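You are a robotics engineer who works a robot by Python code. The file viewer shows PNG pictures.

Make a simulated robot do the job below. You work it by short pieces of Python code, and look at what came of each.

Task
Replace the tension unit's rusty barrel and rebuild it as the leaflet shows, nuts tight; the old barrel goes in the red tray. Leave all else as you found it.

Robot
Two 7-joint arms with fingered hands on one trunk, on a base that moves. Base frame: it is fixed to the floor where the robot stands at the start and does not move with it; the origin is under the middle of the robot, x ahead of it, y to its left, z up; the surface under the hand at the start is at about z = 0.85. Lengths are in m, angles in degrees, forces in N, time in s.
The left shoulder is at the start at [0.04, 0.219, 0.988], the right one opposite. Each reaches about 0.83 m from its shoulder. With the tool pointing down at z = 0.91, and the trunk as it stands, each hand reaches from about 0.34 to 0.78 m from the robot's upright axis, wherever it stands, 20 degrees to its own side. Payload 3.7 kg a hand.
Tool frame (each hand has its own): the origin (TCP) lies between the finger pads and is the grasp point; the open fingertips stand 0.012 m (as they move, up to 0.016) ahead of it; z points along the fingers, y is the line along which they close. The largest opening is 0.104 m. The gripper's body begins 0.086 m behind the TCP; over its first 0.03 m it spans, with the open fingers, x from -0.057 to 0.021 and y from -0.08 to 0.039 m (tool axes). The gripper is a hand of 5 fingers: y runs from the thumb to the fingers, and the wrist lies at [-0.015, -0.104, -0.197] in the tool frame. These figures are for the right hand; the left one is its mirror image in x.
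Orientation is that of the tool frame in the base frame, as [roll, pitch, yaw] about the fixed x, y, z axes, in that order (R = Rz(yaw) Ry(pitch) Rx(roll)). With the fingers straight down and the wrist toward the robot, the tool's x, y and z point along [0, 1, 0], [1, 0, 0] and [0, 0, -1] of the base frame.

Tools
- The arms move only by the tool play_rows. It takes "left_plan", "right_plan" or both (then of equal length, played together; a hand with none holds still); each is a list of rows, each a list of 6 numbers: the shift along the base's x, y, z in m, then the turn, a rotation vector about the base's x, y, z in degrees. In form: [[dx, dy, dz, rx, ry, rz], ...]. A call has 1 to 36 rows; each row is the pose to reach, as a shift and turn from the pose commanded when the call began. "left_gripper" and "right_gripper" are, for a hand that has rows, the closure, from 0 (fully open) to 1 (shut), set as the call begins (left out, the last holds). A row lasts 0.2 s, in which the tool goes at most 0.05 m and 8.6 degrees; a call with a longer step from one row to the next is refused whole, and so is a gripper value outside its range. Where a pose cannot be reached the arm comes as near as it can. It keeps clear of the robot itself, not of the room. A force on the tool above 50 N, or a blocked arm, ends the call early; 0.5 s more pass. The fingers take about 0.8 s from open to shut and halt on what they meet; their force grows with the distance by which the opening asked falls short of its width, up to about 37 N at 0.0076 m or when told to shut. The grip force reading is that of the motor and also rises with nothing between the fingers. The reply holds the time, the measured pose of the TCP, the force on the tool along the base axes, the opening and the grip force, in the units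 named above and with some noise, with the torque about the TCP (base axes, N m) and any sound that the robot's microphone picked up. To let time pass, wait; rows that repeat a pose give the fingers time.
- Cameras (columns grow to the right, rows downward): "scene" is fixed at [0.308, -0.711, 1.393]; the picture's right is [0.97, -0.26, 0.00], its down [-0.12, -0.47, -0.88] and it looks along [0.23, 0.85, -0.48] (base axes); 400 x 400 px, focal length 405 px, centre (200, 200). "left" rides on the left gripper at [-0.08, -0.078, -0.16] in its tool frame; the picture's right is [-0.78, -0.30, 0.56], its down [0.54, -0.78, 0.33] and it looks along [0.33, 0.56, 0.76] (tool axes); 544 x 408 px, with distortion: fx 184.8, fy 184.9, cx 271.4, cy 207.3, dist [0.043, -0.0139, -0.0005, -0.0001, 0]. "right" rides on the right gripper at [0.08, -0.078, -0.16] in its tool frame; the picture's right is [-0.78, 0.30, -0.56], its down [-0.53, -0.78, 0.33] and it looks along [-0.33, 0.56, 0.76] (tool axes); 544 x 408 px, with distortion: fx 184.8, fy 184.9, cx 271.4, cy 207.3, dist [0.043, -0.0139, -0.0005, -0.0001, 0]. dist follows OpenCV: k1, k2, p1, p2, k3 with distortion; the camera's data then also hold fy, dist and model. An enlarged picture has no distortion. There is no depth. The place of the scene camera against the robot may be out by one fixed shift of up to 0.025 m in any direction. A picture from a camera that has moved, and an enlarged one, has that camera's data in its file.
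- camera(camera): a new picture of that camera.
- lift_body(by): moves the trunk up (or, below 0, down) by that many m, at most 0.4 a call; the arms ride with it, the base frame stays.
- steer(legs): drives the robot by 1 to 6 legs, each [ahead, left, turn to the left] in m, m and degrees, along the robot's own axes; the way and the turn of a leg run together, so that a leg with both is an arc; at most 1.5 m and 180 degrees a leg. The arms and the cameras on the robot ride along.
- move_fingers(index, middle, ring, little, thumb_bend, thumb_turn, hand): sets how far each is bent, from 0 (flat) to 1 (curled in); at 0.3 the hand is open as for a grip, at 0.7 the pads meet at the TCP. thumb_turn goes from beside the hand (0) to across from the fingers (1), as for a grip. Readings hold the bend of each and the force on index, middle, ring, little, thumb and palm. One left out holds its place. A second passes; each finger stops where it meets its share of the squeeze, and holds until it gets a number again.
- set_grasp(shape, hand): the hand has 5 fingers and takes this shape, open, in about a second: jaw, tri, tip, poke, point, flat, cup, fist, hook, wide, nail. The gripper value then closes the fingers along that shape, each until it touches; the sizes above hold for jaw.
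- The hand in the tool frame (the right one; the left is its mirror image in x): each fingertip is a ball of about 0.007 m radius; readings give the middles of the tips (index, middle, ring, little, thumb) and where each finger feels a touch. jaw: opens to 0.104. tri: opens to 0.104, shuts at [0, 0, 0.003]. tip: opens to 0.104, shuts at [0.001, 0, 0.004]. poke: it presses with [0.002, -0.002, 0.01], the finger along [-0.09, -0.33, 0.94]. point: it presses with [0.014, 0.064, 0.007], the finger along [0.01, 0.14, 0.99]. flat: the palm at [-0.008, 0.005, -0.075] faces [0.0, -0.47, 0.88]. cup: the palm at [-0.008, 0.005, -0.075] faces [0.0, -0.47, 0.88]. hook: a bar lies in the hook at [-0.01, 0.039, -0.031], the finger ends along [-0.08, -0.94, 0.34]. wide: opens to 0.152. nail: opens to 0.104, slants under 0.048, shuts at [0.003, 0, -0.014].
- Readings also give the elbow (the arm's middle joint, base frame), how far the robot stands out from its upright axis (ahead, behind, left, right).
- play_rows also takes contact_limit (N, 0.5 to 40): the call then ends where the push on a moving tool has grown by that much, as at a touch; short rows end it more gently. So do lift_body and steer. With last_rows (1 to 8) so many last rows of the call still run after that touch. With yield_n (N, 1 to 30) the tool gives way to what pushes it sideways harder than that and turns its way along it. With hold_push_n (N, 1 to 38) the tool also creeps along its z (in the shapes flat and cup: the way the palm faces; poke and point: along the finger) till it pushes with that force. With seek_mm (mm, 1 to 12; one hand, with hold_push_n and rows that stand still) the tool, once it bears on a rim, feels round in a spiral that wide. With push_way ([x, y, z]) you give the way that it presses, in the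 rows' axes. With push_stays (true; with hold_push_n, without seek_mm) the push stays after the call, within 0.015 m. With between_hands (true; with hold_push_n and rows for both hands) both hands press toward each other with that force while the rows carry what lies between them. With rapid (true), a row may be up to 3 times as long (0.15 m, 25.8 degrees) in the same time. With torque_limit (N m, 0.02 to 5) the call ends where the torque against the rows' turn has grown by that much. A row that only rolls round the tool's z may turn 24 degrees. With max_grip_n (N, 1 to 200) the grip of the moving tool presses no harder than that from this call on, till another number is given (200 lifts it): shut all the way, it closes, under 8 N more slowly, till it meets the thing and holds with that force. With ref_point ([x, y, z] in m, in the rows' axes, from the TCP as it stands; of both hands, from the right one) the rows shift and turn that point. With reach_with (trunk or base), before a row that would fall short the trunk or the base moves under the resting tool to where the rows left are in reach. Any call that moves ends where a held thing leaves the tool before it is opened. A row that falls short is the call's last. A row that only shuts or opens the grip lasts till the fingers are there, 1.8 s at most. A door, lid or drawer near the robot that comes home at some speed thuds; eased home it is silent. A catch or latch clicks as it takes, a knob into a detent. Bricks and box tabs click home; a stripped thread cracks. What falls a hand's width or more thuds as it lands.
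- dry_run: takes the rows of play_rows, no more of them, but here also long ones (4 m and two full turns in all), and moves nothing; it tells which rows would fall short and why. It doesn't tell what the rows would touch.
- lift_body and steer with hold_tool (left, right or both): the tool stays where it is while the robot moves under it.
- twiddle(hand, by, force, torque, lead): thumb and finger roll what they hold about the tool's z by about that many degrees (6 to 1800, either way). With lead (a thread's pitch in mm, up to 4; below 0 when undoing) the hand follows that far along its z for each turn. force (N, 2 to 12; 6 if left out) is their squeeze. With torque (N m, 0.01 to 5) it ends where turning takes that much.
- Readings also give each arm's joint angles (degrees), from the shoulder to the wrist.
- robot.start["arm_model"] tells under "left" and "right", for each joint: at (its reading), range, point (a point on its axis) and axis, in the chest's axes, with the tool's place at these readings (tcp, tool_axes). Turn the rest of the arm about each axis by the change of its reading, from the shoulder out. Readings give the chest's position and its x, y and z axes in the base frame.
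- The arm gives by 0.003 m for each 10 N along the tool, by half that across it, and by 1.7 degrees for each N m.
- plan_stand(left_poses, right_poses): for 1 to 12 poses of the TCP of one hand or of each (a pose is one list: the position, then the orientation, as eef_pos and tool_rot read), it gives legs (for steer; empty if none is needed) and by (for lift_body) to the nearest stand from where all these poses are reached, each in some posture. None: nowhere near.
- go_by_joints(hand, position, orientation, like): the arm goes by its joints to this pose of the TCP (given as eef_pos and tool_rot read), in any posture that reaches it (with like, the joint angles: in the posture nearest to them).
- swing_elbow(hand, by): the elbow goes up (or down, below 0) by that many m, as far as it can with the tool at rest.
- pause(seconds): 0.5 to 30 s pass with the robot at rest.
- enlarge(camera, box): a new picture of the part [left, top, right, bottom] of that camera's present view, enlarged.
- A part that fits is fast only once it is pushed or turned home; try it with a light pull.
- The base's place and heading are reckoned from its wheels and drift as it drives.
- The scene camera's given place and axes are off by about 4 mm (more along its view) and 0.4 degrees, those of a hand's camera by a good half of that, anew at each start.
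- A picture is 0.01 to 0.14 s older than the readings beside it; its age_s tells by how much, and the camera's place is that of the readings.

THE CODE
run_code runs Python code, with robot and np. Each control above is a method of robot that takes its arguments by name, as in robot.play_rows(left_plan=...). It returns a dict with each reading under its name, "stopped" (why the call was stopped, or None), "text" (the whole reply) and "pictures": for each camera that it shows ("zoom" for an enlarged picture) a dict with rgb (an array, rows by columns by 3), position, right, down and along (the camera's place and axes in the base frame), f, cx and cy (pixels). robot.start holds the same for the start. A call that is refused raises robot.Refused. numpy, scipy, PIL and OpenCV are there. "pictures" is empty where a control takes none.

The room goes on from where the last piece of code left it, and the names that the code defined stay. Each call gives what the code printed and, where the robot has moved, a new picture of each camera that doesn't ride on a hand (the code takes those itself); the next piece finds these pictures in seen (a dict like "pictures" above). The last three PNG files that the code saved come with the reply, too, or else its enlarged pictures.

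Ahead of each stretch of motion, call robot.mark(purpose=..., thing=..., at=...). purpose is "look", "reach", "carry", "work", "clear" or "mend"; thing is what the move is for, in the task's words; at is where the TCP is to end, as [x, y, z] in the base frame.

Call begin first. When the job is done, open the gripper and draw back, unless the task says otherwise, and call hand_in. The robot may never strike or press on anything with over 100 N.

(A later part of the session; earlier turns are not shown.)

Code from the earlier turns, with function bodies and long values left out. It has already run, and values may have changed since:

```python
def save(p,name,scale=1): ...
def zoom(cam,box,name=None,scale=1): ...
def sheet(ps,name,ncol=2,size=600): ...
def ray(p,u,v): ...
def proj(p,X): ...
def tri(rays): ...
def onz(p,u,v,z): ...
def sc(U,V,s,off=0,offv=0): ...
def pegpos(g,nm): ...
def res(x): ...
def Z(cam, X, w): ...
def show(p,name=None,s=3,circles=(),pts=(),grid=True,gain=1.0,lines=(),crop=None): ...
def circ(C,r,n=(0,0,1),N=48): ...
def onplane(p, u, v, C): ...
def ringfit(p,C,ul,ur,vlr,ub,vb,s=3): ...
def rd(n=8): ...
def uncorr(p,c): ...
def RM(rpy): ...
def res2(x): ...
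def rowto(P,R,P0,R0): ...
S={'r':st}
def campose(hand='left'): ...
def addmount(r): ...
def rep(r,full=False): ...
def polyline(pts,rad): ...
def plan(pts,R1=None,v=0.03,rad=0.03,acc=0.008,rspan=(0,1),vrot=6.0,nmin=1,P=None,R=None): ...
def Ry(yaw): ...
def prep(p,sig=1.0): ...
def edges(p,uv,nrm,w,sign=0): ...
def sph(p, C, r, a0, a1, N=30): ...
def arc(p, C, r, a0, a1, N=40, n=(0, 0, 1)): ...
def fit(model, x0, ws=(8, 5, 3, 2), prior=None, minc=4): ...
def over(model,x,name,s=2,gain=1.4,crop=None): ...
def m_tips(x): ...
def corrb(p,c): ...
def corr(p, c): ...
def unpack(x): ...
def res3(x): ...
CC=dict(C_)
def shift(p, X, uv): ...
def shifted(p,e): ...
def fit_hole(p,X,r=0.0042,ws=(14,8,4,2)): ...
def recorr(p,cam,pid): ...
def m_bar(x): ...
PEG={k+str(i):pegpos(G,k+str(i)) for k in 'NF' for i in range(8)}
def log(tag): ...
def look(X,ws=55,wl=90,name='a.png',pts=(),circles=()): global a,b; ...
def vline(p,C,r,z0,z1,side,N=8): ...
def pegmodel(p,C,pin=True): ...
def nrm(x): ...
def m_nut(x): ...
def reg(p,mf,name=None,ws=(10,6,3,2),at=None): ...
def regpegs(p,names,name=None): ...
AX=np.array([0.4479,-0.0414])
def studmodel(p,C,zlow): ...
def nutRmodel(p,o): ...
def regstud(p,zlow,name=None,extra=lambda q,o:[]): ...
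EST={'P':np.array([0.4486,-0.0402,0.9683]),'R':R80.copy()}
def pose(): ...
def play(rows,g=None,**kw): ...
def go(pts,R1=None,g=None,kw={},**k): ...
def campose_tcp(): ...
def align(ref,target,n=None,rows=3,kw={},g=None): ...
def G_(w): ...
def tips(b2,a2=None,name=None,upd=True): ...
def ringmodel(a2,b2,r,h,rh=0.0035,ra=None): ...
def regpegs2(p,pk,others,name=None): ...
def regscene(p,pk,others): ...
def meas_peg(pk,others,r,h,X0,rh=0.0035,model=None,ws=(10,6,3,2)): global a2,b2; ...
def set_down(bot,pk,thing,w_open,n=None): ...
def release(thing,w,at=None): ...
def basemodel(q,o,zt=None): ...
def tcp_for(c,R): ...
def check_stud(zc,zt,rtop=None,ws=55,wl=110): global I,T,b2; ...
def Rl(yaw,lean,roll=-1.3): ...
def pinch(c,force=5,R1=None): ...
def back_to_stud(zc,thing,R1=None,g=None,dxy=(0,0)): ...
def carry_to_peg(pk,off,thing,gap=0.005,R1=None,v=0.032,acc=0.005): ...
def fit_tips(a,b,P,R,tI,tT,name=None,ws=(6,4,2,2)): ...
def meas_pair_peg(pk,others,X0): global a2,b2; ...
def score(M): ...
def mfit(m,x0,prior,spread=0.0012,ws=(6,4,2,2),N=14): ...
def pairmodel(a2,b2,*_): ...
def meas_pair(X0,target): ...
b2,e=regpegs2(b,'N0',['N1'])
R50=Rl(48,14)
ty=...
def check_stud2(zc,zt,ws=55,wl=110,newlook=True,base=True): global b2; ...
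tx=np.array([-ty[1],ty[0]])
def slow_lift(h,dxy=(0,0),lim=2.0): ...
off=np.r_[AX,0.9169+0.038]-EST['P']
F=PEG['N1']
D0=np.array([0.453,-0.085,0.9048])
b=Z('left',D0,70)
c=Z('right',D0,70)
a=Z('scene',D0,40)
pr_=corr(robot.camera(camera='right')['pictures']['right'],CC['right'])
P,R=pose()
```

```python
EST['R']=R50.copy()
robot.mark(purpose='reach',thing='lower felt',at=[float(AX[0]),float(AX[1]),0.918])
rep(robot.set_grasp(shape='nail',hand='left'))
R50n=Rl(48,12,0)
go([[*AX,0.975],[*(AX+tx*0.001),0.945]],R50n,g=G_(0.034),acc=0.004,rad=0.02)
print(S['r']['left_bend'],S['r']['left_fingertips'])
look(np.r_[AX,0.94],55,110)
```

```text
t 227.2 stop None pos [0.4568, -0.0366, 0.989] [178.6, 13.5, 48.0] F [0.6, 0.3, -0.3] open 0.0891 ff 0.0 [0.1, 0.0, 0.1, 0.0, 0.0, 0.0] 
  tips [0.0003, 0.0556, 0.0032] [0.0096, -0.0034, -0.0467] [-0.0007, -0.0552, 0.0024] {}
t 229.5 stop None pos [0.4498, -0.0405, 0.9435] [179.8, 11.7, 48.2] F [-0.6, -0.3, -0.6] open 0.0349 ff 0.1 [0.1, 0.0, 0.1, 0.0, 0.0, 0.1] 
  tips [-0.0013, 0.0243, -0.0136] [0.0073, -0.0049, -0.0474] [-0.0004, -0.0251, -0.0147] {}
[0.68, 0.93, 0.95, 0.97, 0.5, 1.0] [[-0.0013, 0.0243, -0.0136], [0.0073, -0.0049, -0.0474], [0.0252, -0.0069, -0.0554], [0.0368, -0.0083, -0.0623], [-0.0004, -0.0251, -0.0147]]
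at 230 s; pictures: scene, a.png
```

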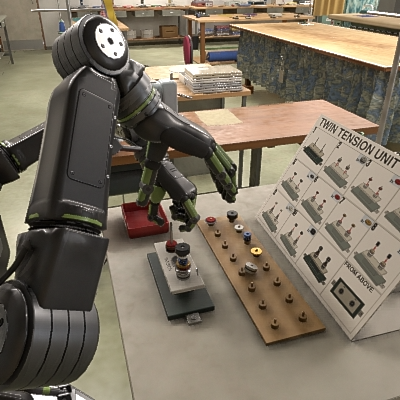

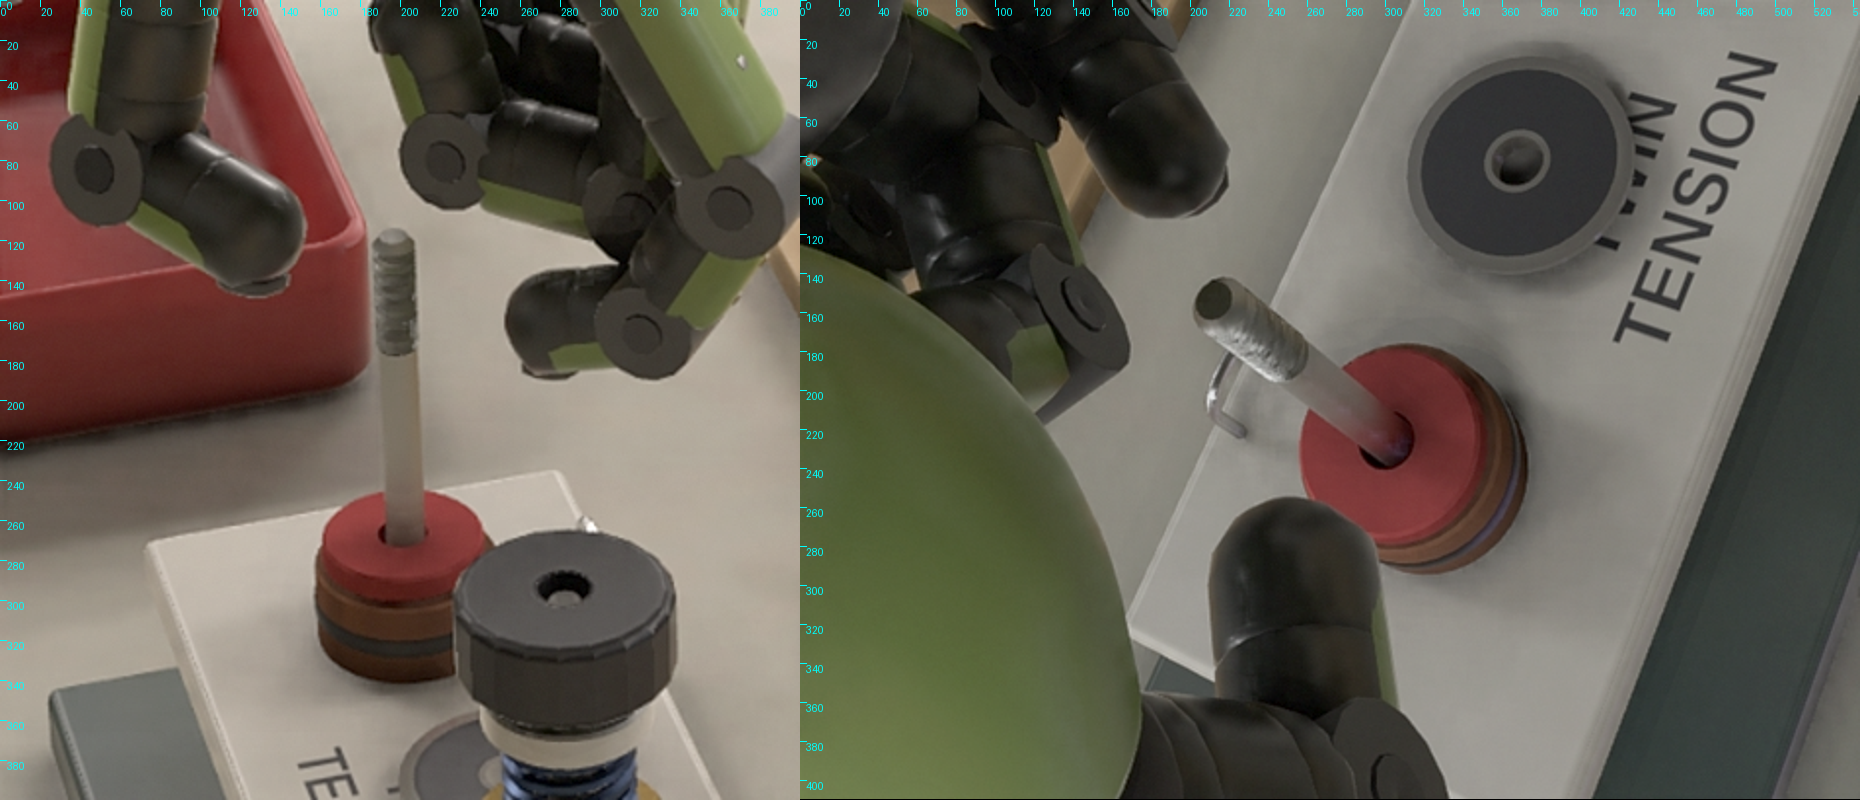

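```python
NAILC=np.array([-0.0008,-0.0004,-0.0141])
def check_nail(zc,zt,ws=55,wl=110,newlook=True):
    global b2
    if newlook: look(np.r_[AX,zc],ws,wl)
    def mf(q,o):
        C=np.r_[AX,0]+o
        return [(q,vline(q,C,0.0028,zt+0.005+o[2],0.947+o[2],s_,N=30),0) for s_ in(1,-1)]+[(q,arc(q,C+[0,0,0.948],0.003,-60,60,N=10),0),(q,arc(q,C+[0,0,0.9009],0.0129,0,80),0)]
    b2,e=reg(b,mf,'b.png',at=np.r_[AX,zc]); print('reg',e)
    P,R=pose(); tI,tT=np.array(S['r']['left_fingertips'][0]),np.array(S['r']['left_fingertips'][4]); ty=R[:,1]
    m=lambda x:[(a,sph(a,P+x[:3]+R@tT+ty*x[4],0.008,-70,40),0),(b2,sph(b2,P+x[:3]+R@tI+ty*x[3],0.0068,20,160),1),(b2,sph(b2,P+x[:3]+R@tT+ty*x[4],0.0079,-170,-20),1)]
    x=mfit(m,np.zeros(5),[.003]*3+[.0003]*2,N=10); over(m,x,'a.png',1.8)
    v=P+x[:3]+ty*(x[3]+x[4])/2; rd_=(np.array(S['r']['left_eef_pos'])+campose_tcp())/2
    EST['P']=0.6*v+0.2*P+0.2*rd_; c_=EST['P']+R@(tI+tT)/2; print('vision',v,x[3:],'est',P,'read',np.array(S['r']['left_eef_pos']),'cam',campose_tcp(),'\n-> tips centre',c_,'from axis, tool x/y mm',1000*(c_-np.r_[AX,0])[:2]@np.c_[[-ty[1],ty[0]],ty[:2]])
check_nail(0.94,0.917,newlook=False)
```

```text
reg [-0.002   0.0011 -0.0011]
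scores [np.float64(6.05), np.float64(6.05), np.float64(6.05), np.float64(6.04), np.float64(6.04)]
vision [ 0.4477 -0.0399  0.9447] [-0.0001  0.0004] est [ 0.4486 -0.0407  0.945 ] read [ 0.4498 -0.0405  0.9435] cam [ 0.4508 -0.0404  0.9441] 
-> tips centre [ 0.4495 -0.0383  0.9586] from axis, tool x/y mm [ 3.3629 -0.8603]
at 230 s; pictures: b.png, a.png
```

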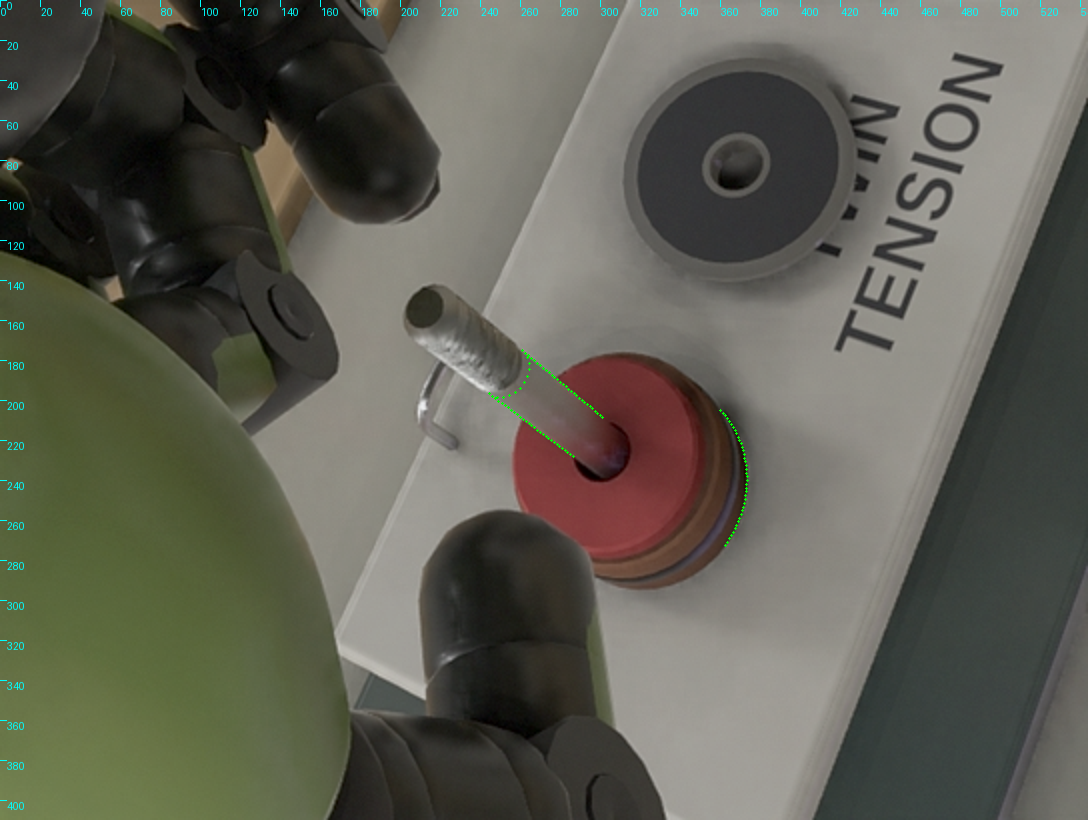

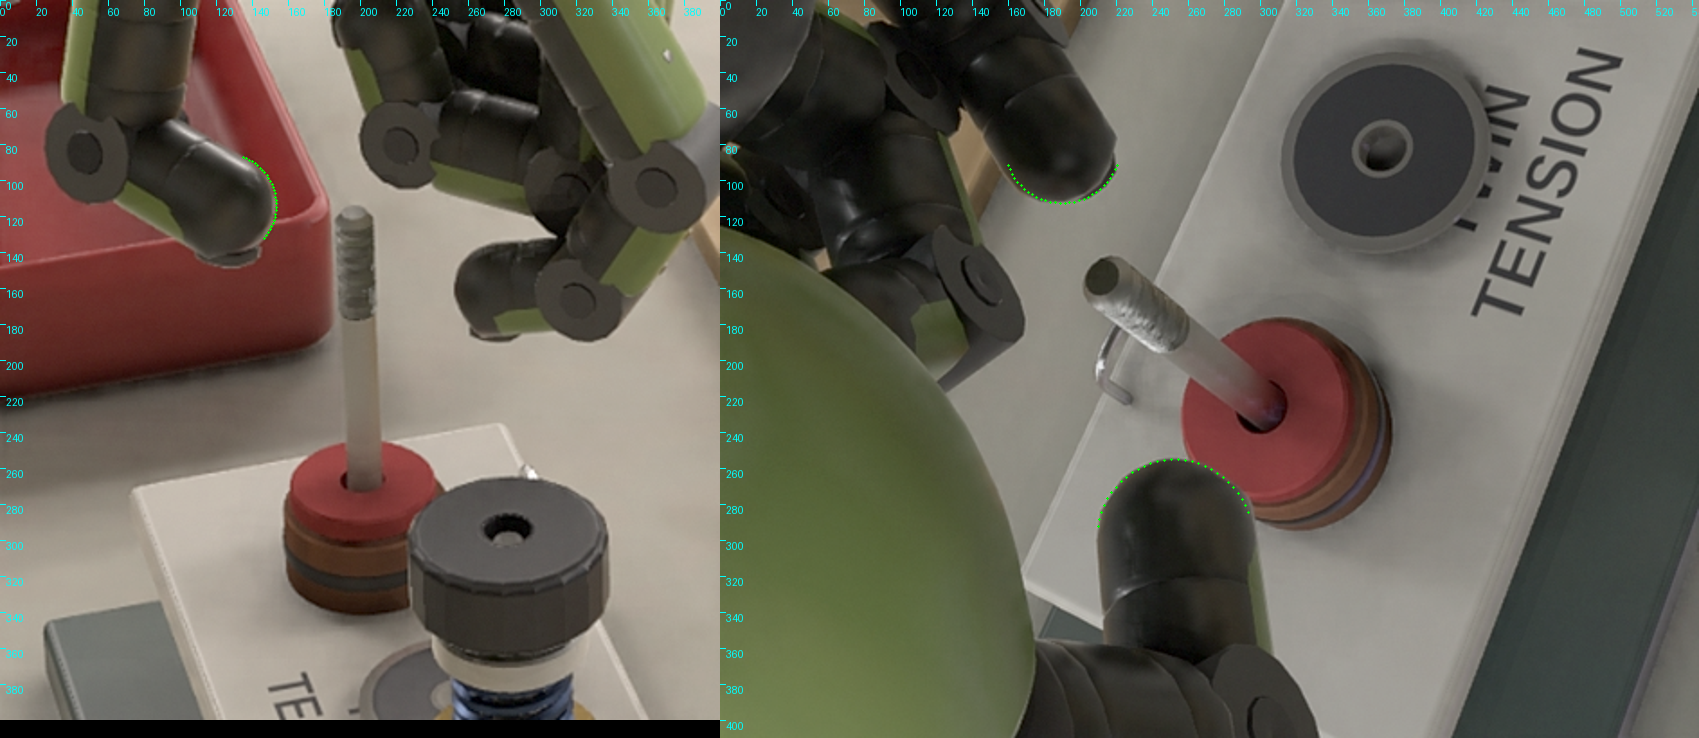

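```python
NAILC=np.array([-0.0008,-0.0004,-0.0141])
tgt=np.r_[AX+tx*0.0012,0.9222]-R50n@NAILC
go([[*tgt[:2],0.935],tgt],acc=0.004,rad=0.01)
check_nail(0.92,0.917,ws=45,wl=100)
```

```text
t 231.4 stop None pos [0.4485, -0.0428, 0.9077] [179.8, 11.7, 48.1] F [-0.4, 0.6, -0.7] open 0.0349 ff 0.0 [0.0, 0.1, 0.0, 0.0, 0.0, 0.0] 
  tips [-0.0013, 0.0243, -0.0136] [0.0073, -0.0049, -0.0474] [-0.0004, -0.0251, -0.0147] {}
reg [-0.0005  0.0011 -0.0004]
scores [np.float64(5.18), np.float64(5.17), np.float64(5.17), np.float64(5.17), np.float64(5.17)]
vision [ 0.4467 -0.0423  0.9091] [-0.0004  0.0001] est [ 0.4476 -0.0424  0.9082] read [ 0.4485 -0.0428  0.9077] cam [ 0.4487 -0.0429  0.9069] 
-> tips centre [ 0.4484 -0.0406  0.9226] from axis, tool x/y mm [ 0.9306 -0.1879]
at 231 s; pictures: scene, b.png, a.png
```

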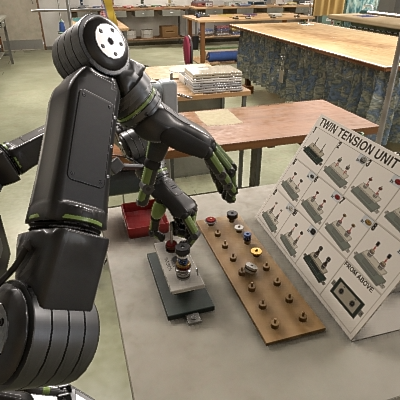

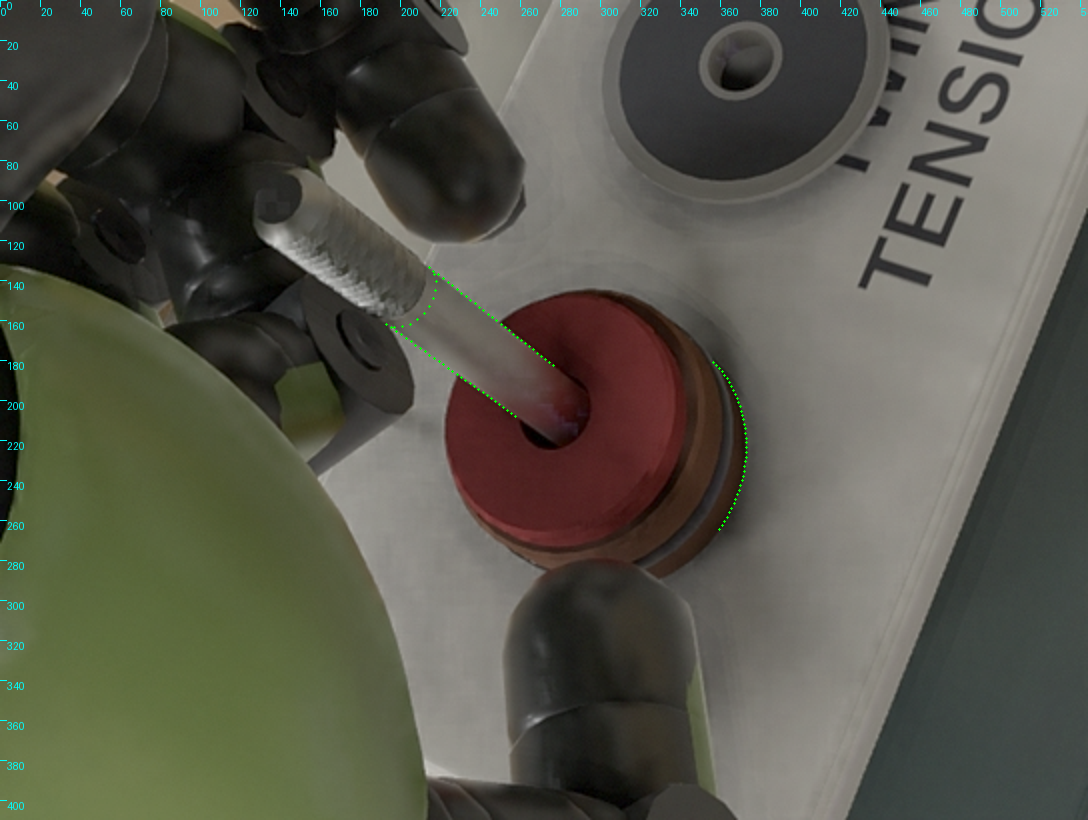

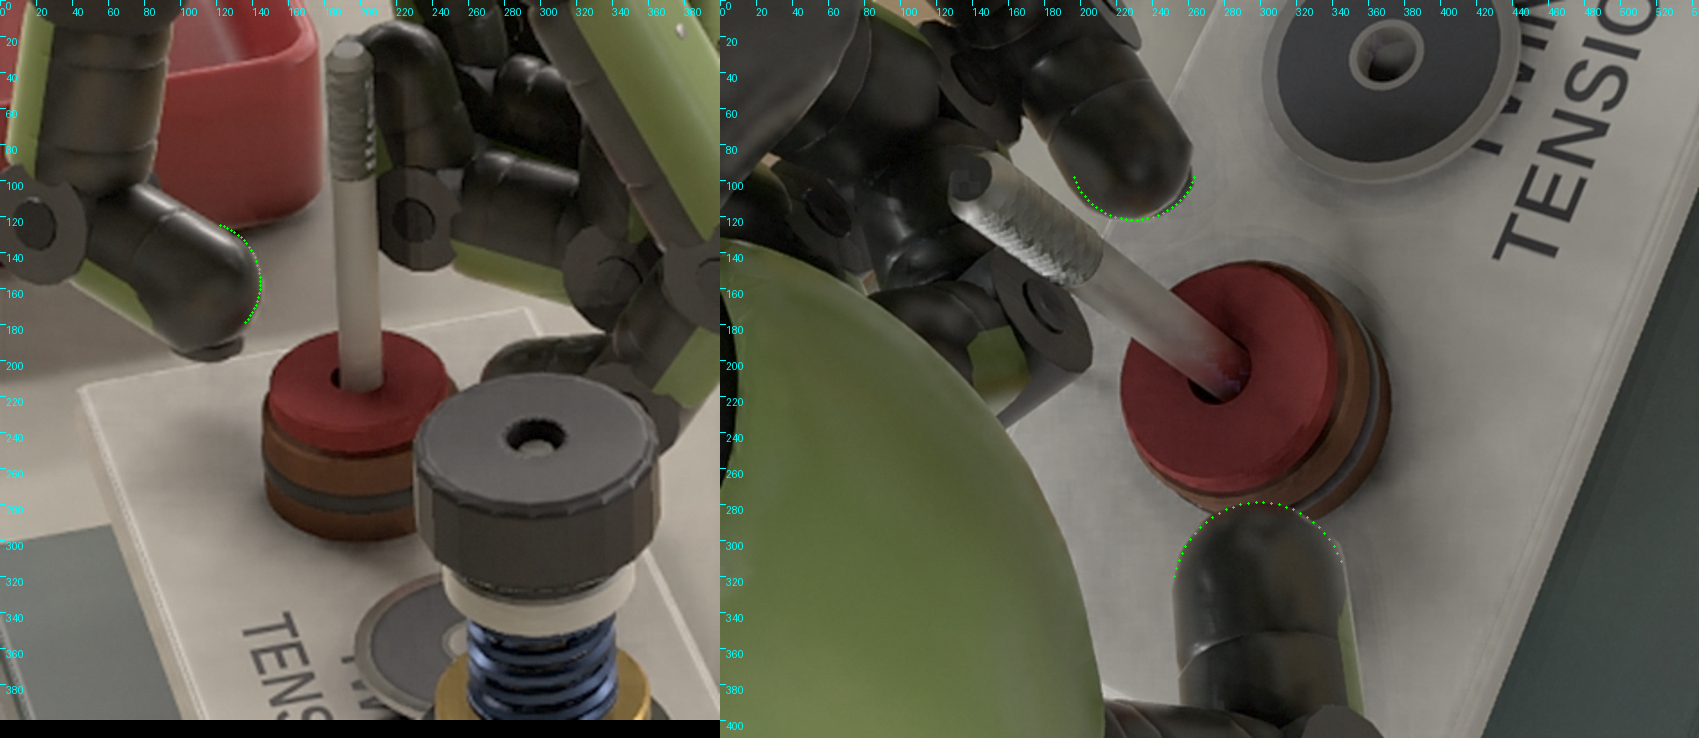

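```python
for uv,(dx,dy) in (((118,201),(-0.004,-0.0235)),((135,192),(0.002,-0.0215)),((98,195),(-0.005,-0.029))):
    C=np.r_[AX+tx*dx+ty*dy,0.914]; X=onplane(a,*uv,C); print(X,(X-C)*1000)
show(Z('scene',np.r_[AX-ty*0.015,0.918],28),'a.png',2.5,gain=1.4,circles=[(np.r_[AX,0.9128],0.0215)]);
```

```text
[ 0.4305 -0.0291  0.9145] [ 2.7402 -0.4004  0.4922]
[ 0.4351 -0.0258  0.9141] [ 1.8811 -0.2884  0.07  ]
[ 0.4263 -0.0262  0.915 ] [ 3.2674 -0.4532  1.0251]
at 231 s; pictures: a.png
```

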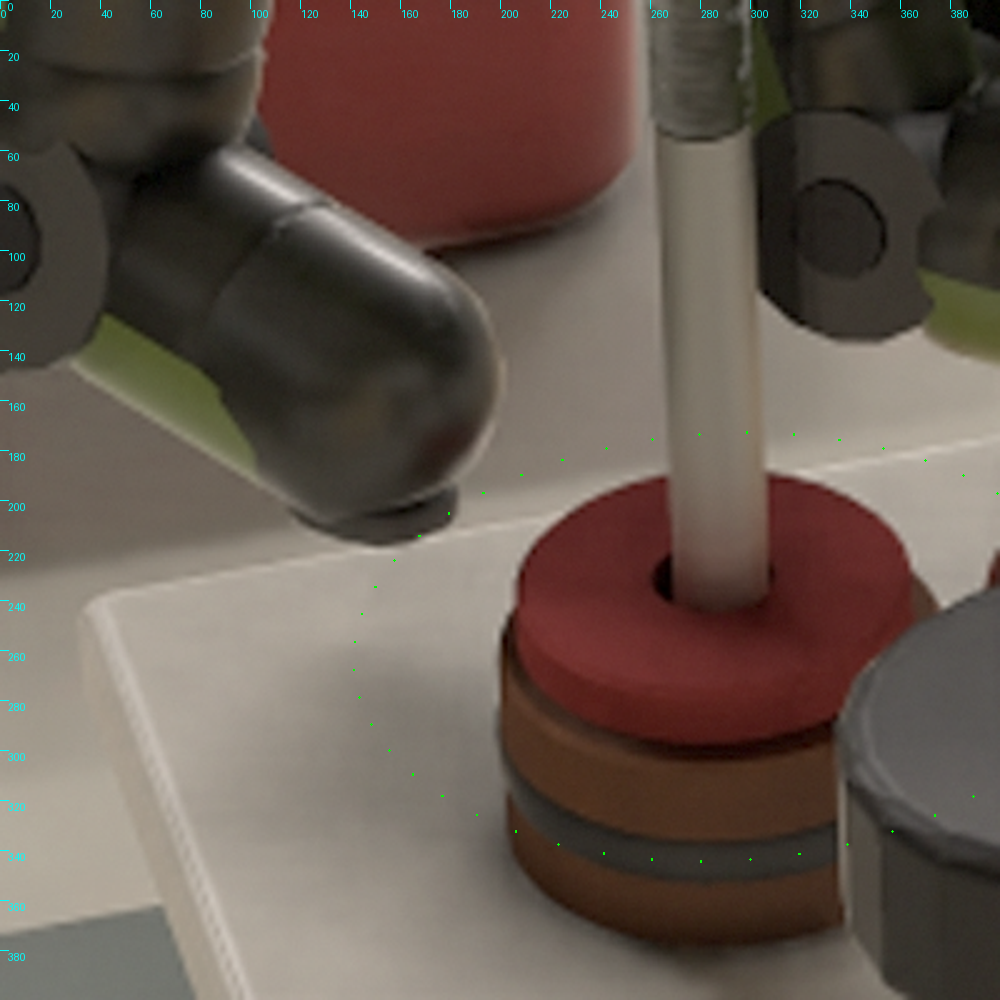

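```python
r=play([[0,0,-0.0004,0,0,0]],g=1.0,max_grip_n=4)
if 'left_touch' not in r or r['left_finger_force']<2.4: r=play([[0]*6])
look(np.r_[AX,0.92],45,100)
```

```text
t 233.1 stop None pos [0.4485, -0.0424, 0.9081] [179.8, 11.7, 48.2] F [1.0, 0.4, 1.7] open 0.0158 ff 4.0 [5.3, 0.0, 0.1, 0.0, 4.0, 0.0] 
  tips [-0.0032, 0.0155, -0.0129] [0.0078, -0.0042, -0.0523] [-0.0027, -0.0173, -0.015] {'left_touch': [[-0.0011, 0.0102, -0.0067], None, None, None, [0.0006, -0.011, -0.0069]]}
at 233 s; pictures: scene, a.png
```

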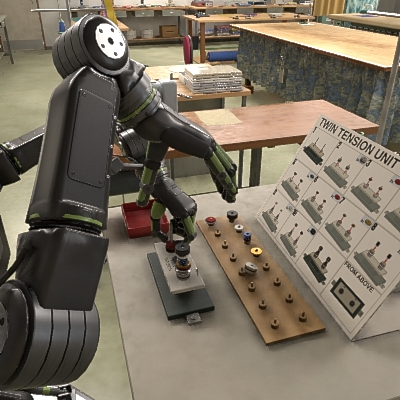

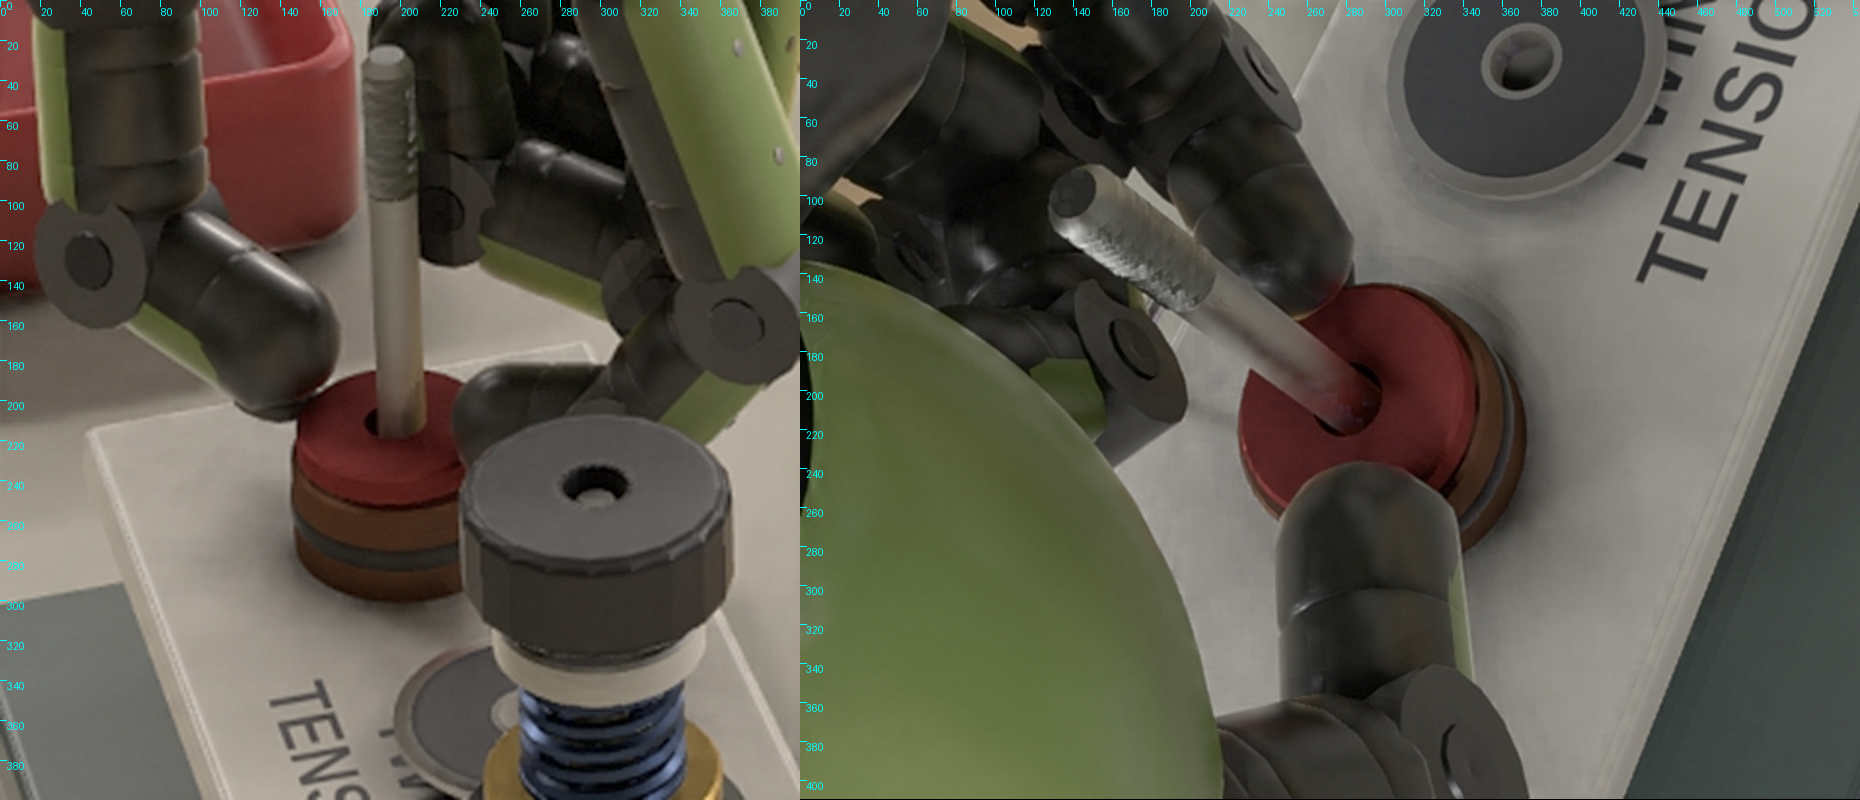

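```python
robot.mark(purpose='carry',thing='lower felt',at=[float(PEG['N1'][0]),float(PEG['N1'][1]),0.863])
off_z=0.9128-EST['P'][2]
r=slow_lift(0.063,ty*0.0008)
look(np.r_[AX,EST['P'][2]+0.003],45,100)
```

```text
t 236.0 stop stopped in row 12 (left hand): the force on the tool changed by as much as was asked; the commanded pose now lies on the row's line, as far along as the tool got pos [0.448, -0.0428, 0.9475] [179.8, 11.7, 48.1] F [1.8, 0.0, 0.2] open 0.0157 ff 3.4 [4.4, 0.0, 0.0, 0.0, 3.6, 0.0] 
  tips [-0.0032, 0.0155, -0.0129] [0.0085, -0.0041, -0.055] [-0.0027, -0.0173, -0.015] {'left_touch': [[-0.0025, 0.01, -0.0073], None, None, None, [0.001, -0.0108, -0.0062]]}
at 236 s; pictures: scene, a.png
```

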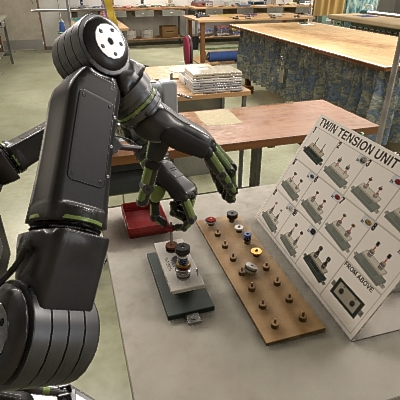

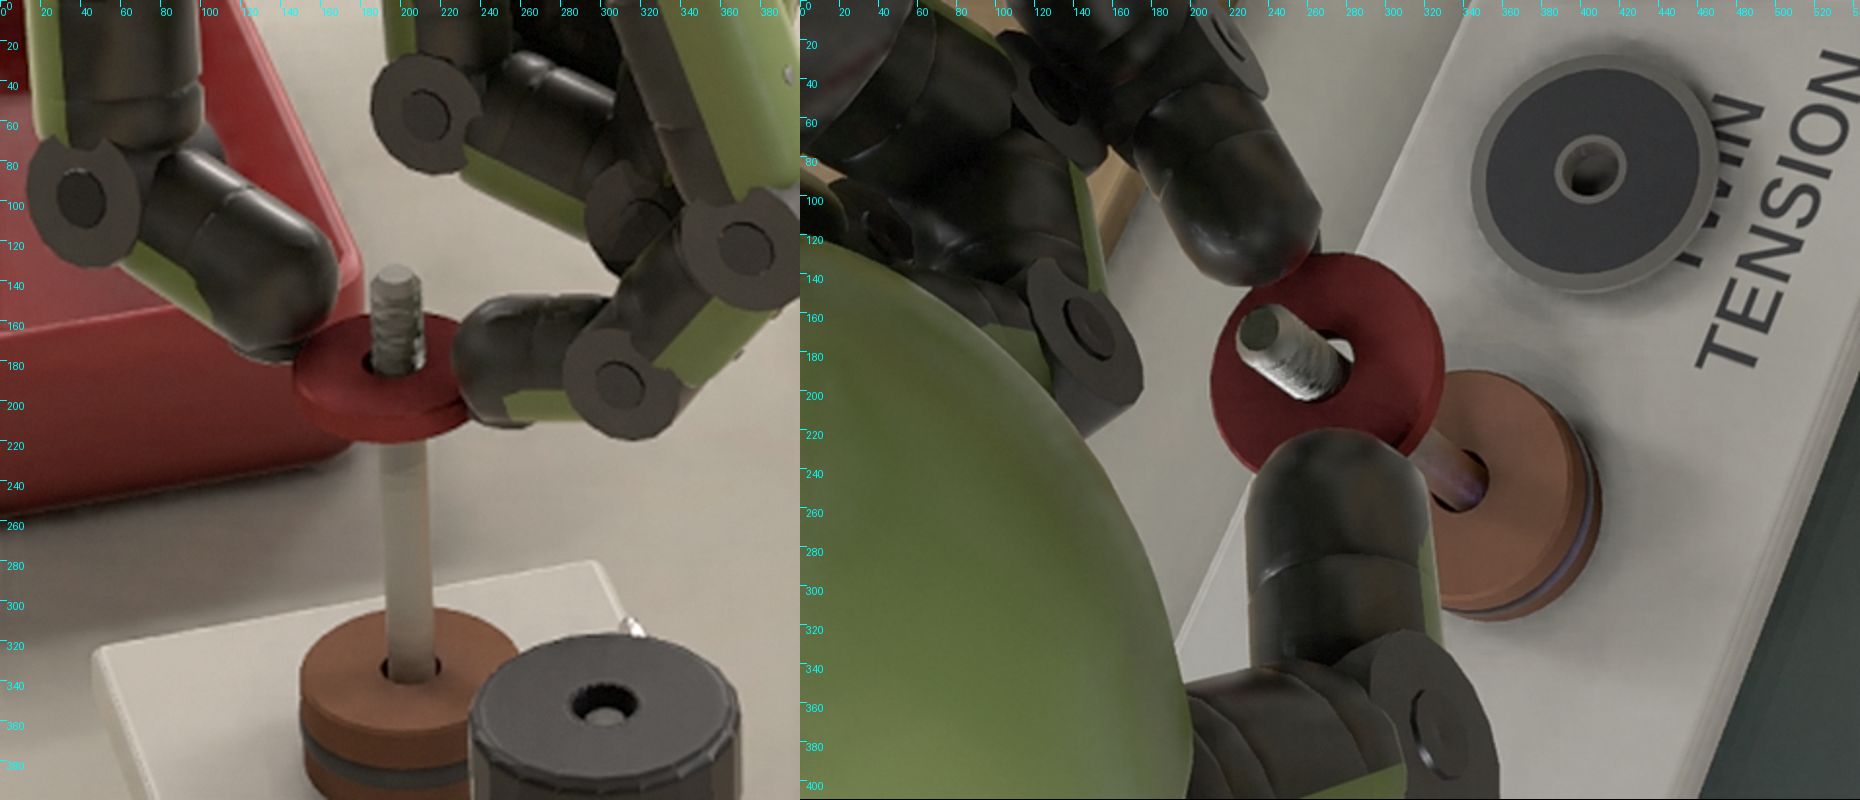

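```python
EST['R']=R50n.copy()
r=slow_lift(0.024,(0.0009,0.0003),lim=2.5)
look(np.r_[AX,EST['P'][2]+0.003],45,100)
```

```text
t 237.9 stop None pos [0.4494, -0.0435, 0.9689] [179.9, 11.6, 48.2] F [-0.4, 0.1, 0.6] open 0.0157 ff 3.9 [3.9, 0.1, 0.1, 0.0, 4.0, 0.1] 
  tips [-0.0032, 0.0155, -0.0129] [0.0085, -0.0041, -0.055] [-0.0027, -0.0173, -0.015] {'left_touch': [[-0.0022, 0.0101, -0.0063], None, None, None, [0.0014, -0.0109, -0.006]]}
at 238 s; pictures: scene, a.png
```

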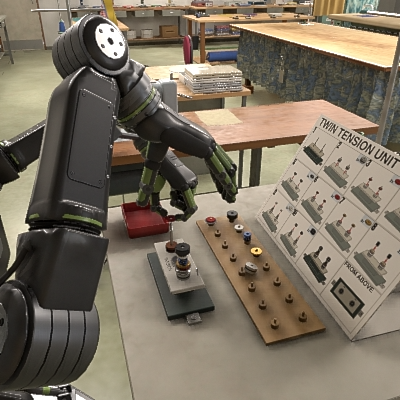

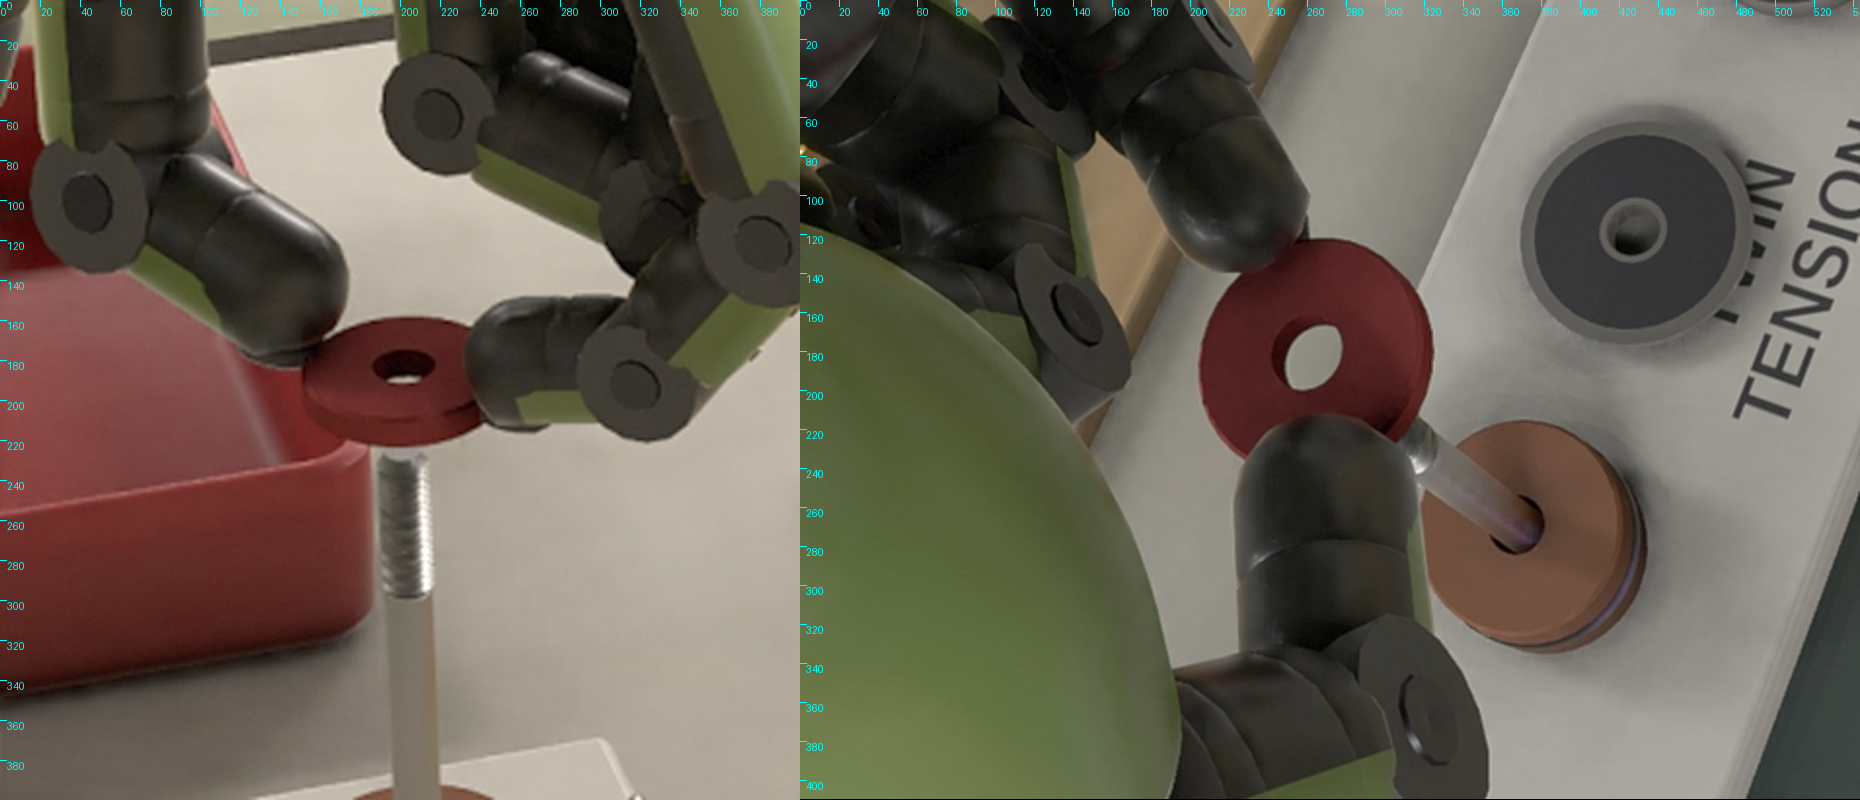

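```python
def hop(off,target,thing,R1=None,v=0.03,acc=0.004,up=0.012,final=None,rspan=(0.15,0.85)):
    # from clear above the stud to above a peg
    P,R=pose(); E=np.array(target)-off; u=(E-P)[:2]; u/=np.linalg.norm(u)
    robot.mark(purpose='carry',thing=thing,at=list(map(float,E if final is None else final)))
    return go([[*(P[:2]+u*0.05),P[2]+up],E+[0,0,0.055],E],R1,v=v,acc=acc,rad=[(0.04,0.04),(0.05,0.035)],rspan=rspan)
off=np.array([0.0,0.0006,off_z]); F=PEG['N1']
r=hop(off,F+[0,0,0.005],'lower felt')
look(F+[0,0,0.006],45,140,pts=[EST['P']+off+[0,0,0.004]]+list(PEG.values()))
```

```text
t 241.8 stop None pos [0.5759, 0.0434, 0.8768] [179.9, 11.6, 48.2] F [0.0, 0.0, 0.8] open 0.0157 ff 4.1 [4.9, 0.0, 0.0, 0.0, 4.7, 0.1] 
  tips [-0.0032, 0.0155, -0.0129] [0.0085, -0.0041, -0.055] [-0.002, -0.017, -0.0149] {'left_touch': [[0.0006, 0.0105, -0.0083], None, None, None, [0.0011, -0.0105, -0.0075]]}
at 242 s; pictures: scene, a.png
```

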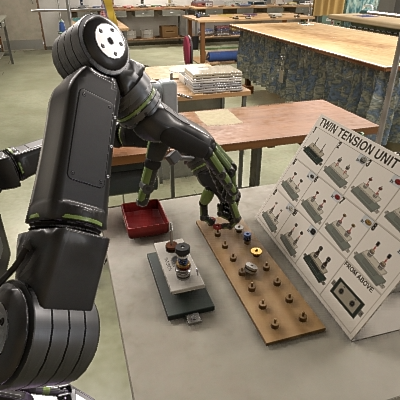

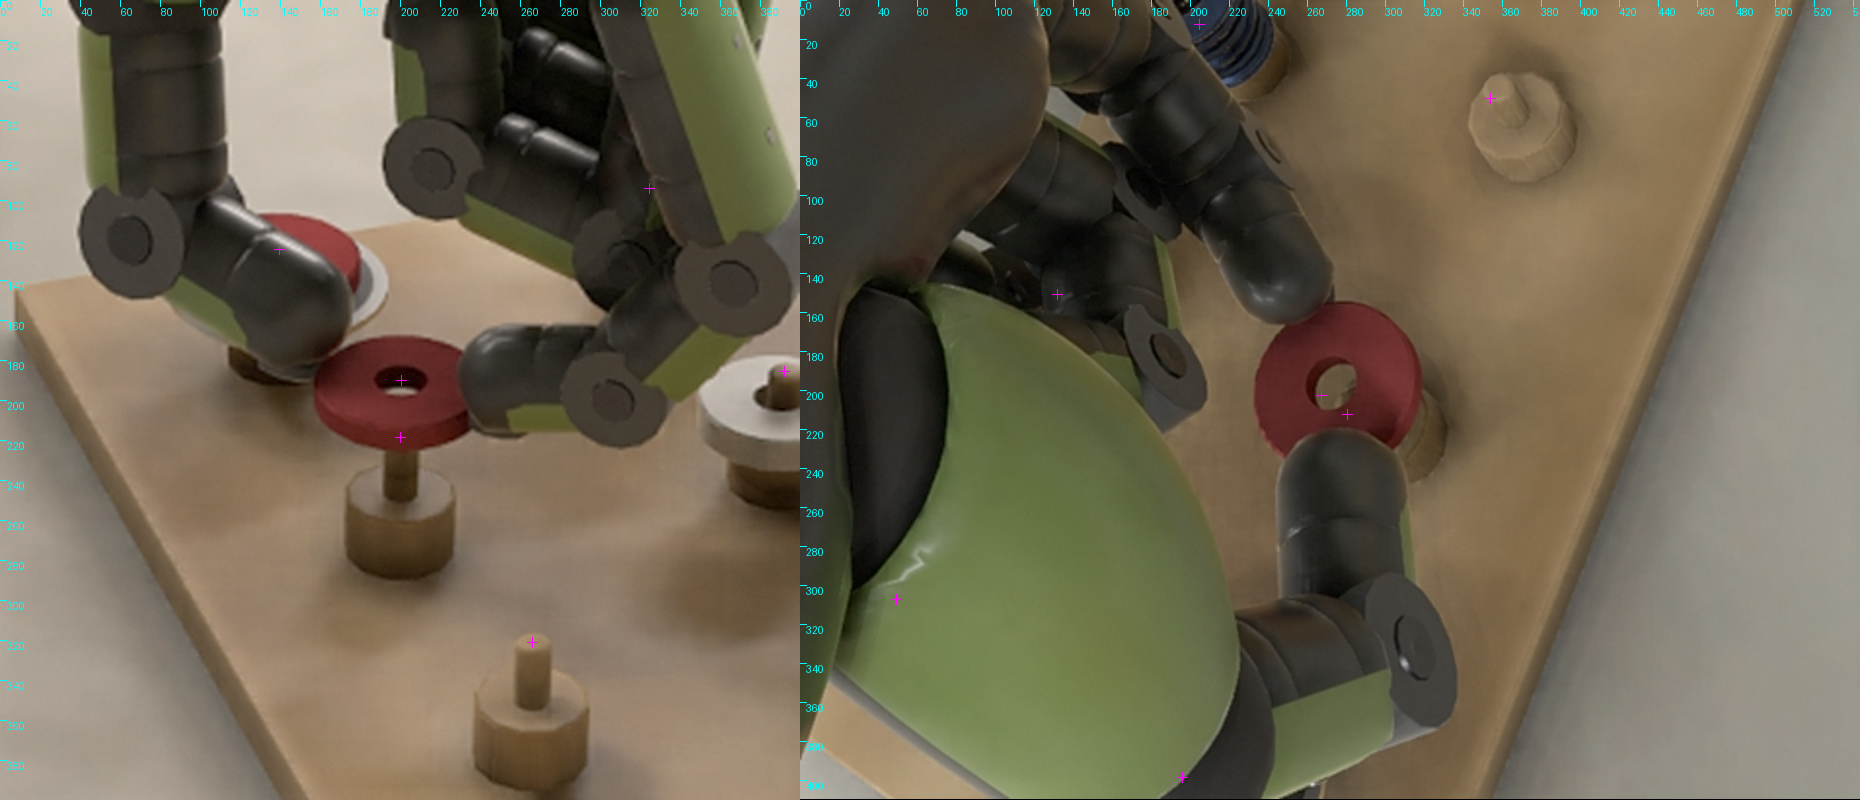

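```python
def feltmodel(a2,b2,sa=(-80,20),fa=(130,230),sb=(0,90),fb=(190,270),r=0.0114,h=0.004):
    def m(x):
        n=nrm(x[3:5]); C=x[:3]
        return [(a2,arc(a2,C,0.0035,0,360,n=n),0),(b2,arc(b2,C,0.0036,0,360,n=n),0),(a2,arc(a2,C-n*0.0002,r,*fa,n=n),0),(a2,arc(a2,C-n*(h-0.0001),r,*sa,n=n),0),(b2,arc(b2,C-n*0.0003,r,*fb,n=n),0),(b2,arc(b2,C-n*(h-0.0002),r,*sb,n=n),0)]
    return m
def meas_ring(m,X0,h,target):
    x=mfit(m,np.r_[X0,0,0],[.02]*3+[.002]*2); n=nrm(x[3:5]); over(m,x,'a.png',1.9); bot=x[:3]-h*n
    print('top',x[:3],'n',n,'bottom-target (mm)',(bot-target)*1000,'bottom-tcp',(bot-EST['P'])*1000); return bot,n
b2,e=regpegs2(b,'N1',['N2'],'b.png'); a2,e2=regscene(a,'N1',['N2']); print(e,e2)
bot,n=meas_ring(feltmodel(a2,b2),EST['P']+off+[0,0,0.004],0.004,F)
```

```text
[0.0004 0.0018 0.    ] [-0.0002  0.     -0.    ]
scores [np.float64(5.96), np.float64(5.96), np.float64(5.96), np.float64(5.96), np.float64(5.96)]
top [0.5744 0.0433 0.8859] n [0.0034 0.0147 0.9999] bottom-target (mm) [-0.2537 -0.2563  5.3153] bottom-tcp [-0.2537  0.3437  4.9526]
at 242 s; pictures: b.png, a.png
```

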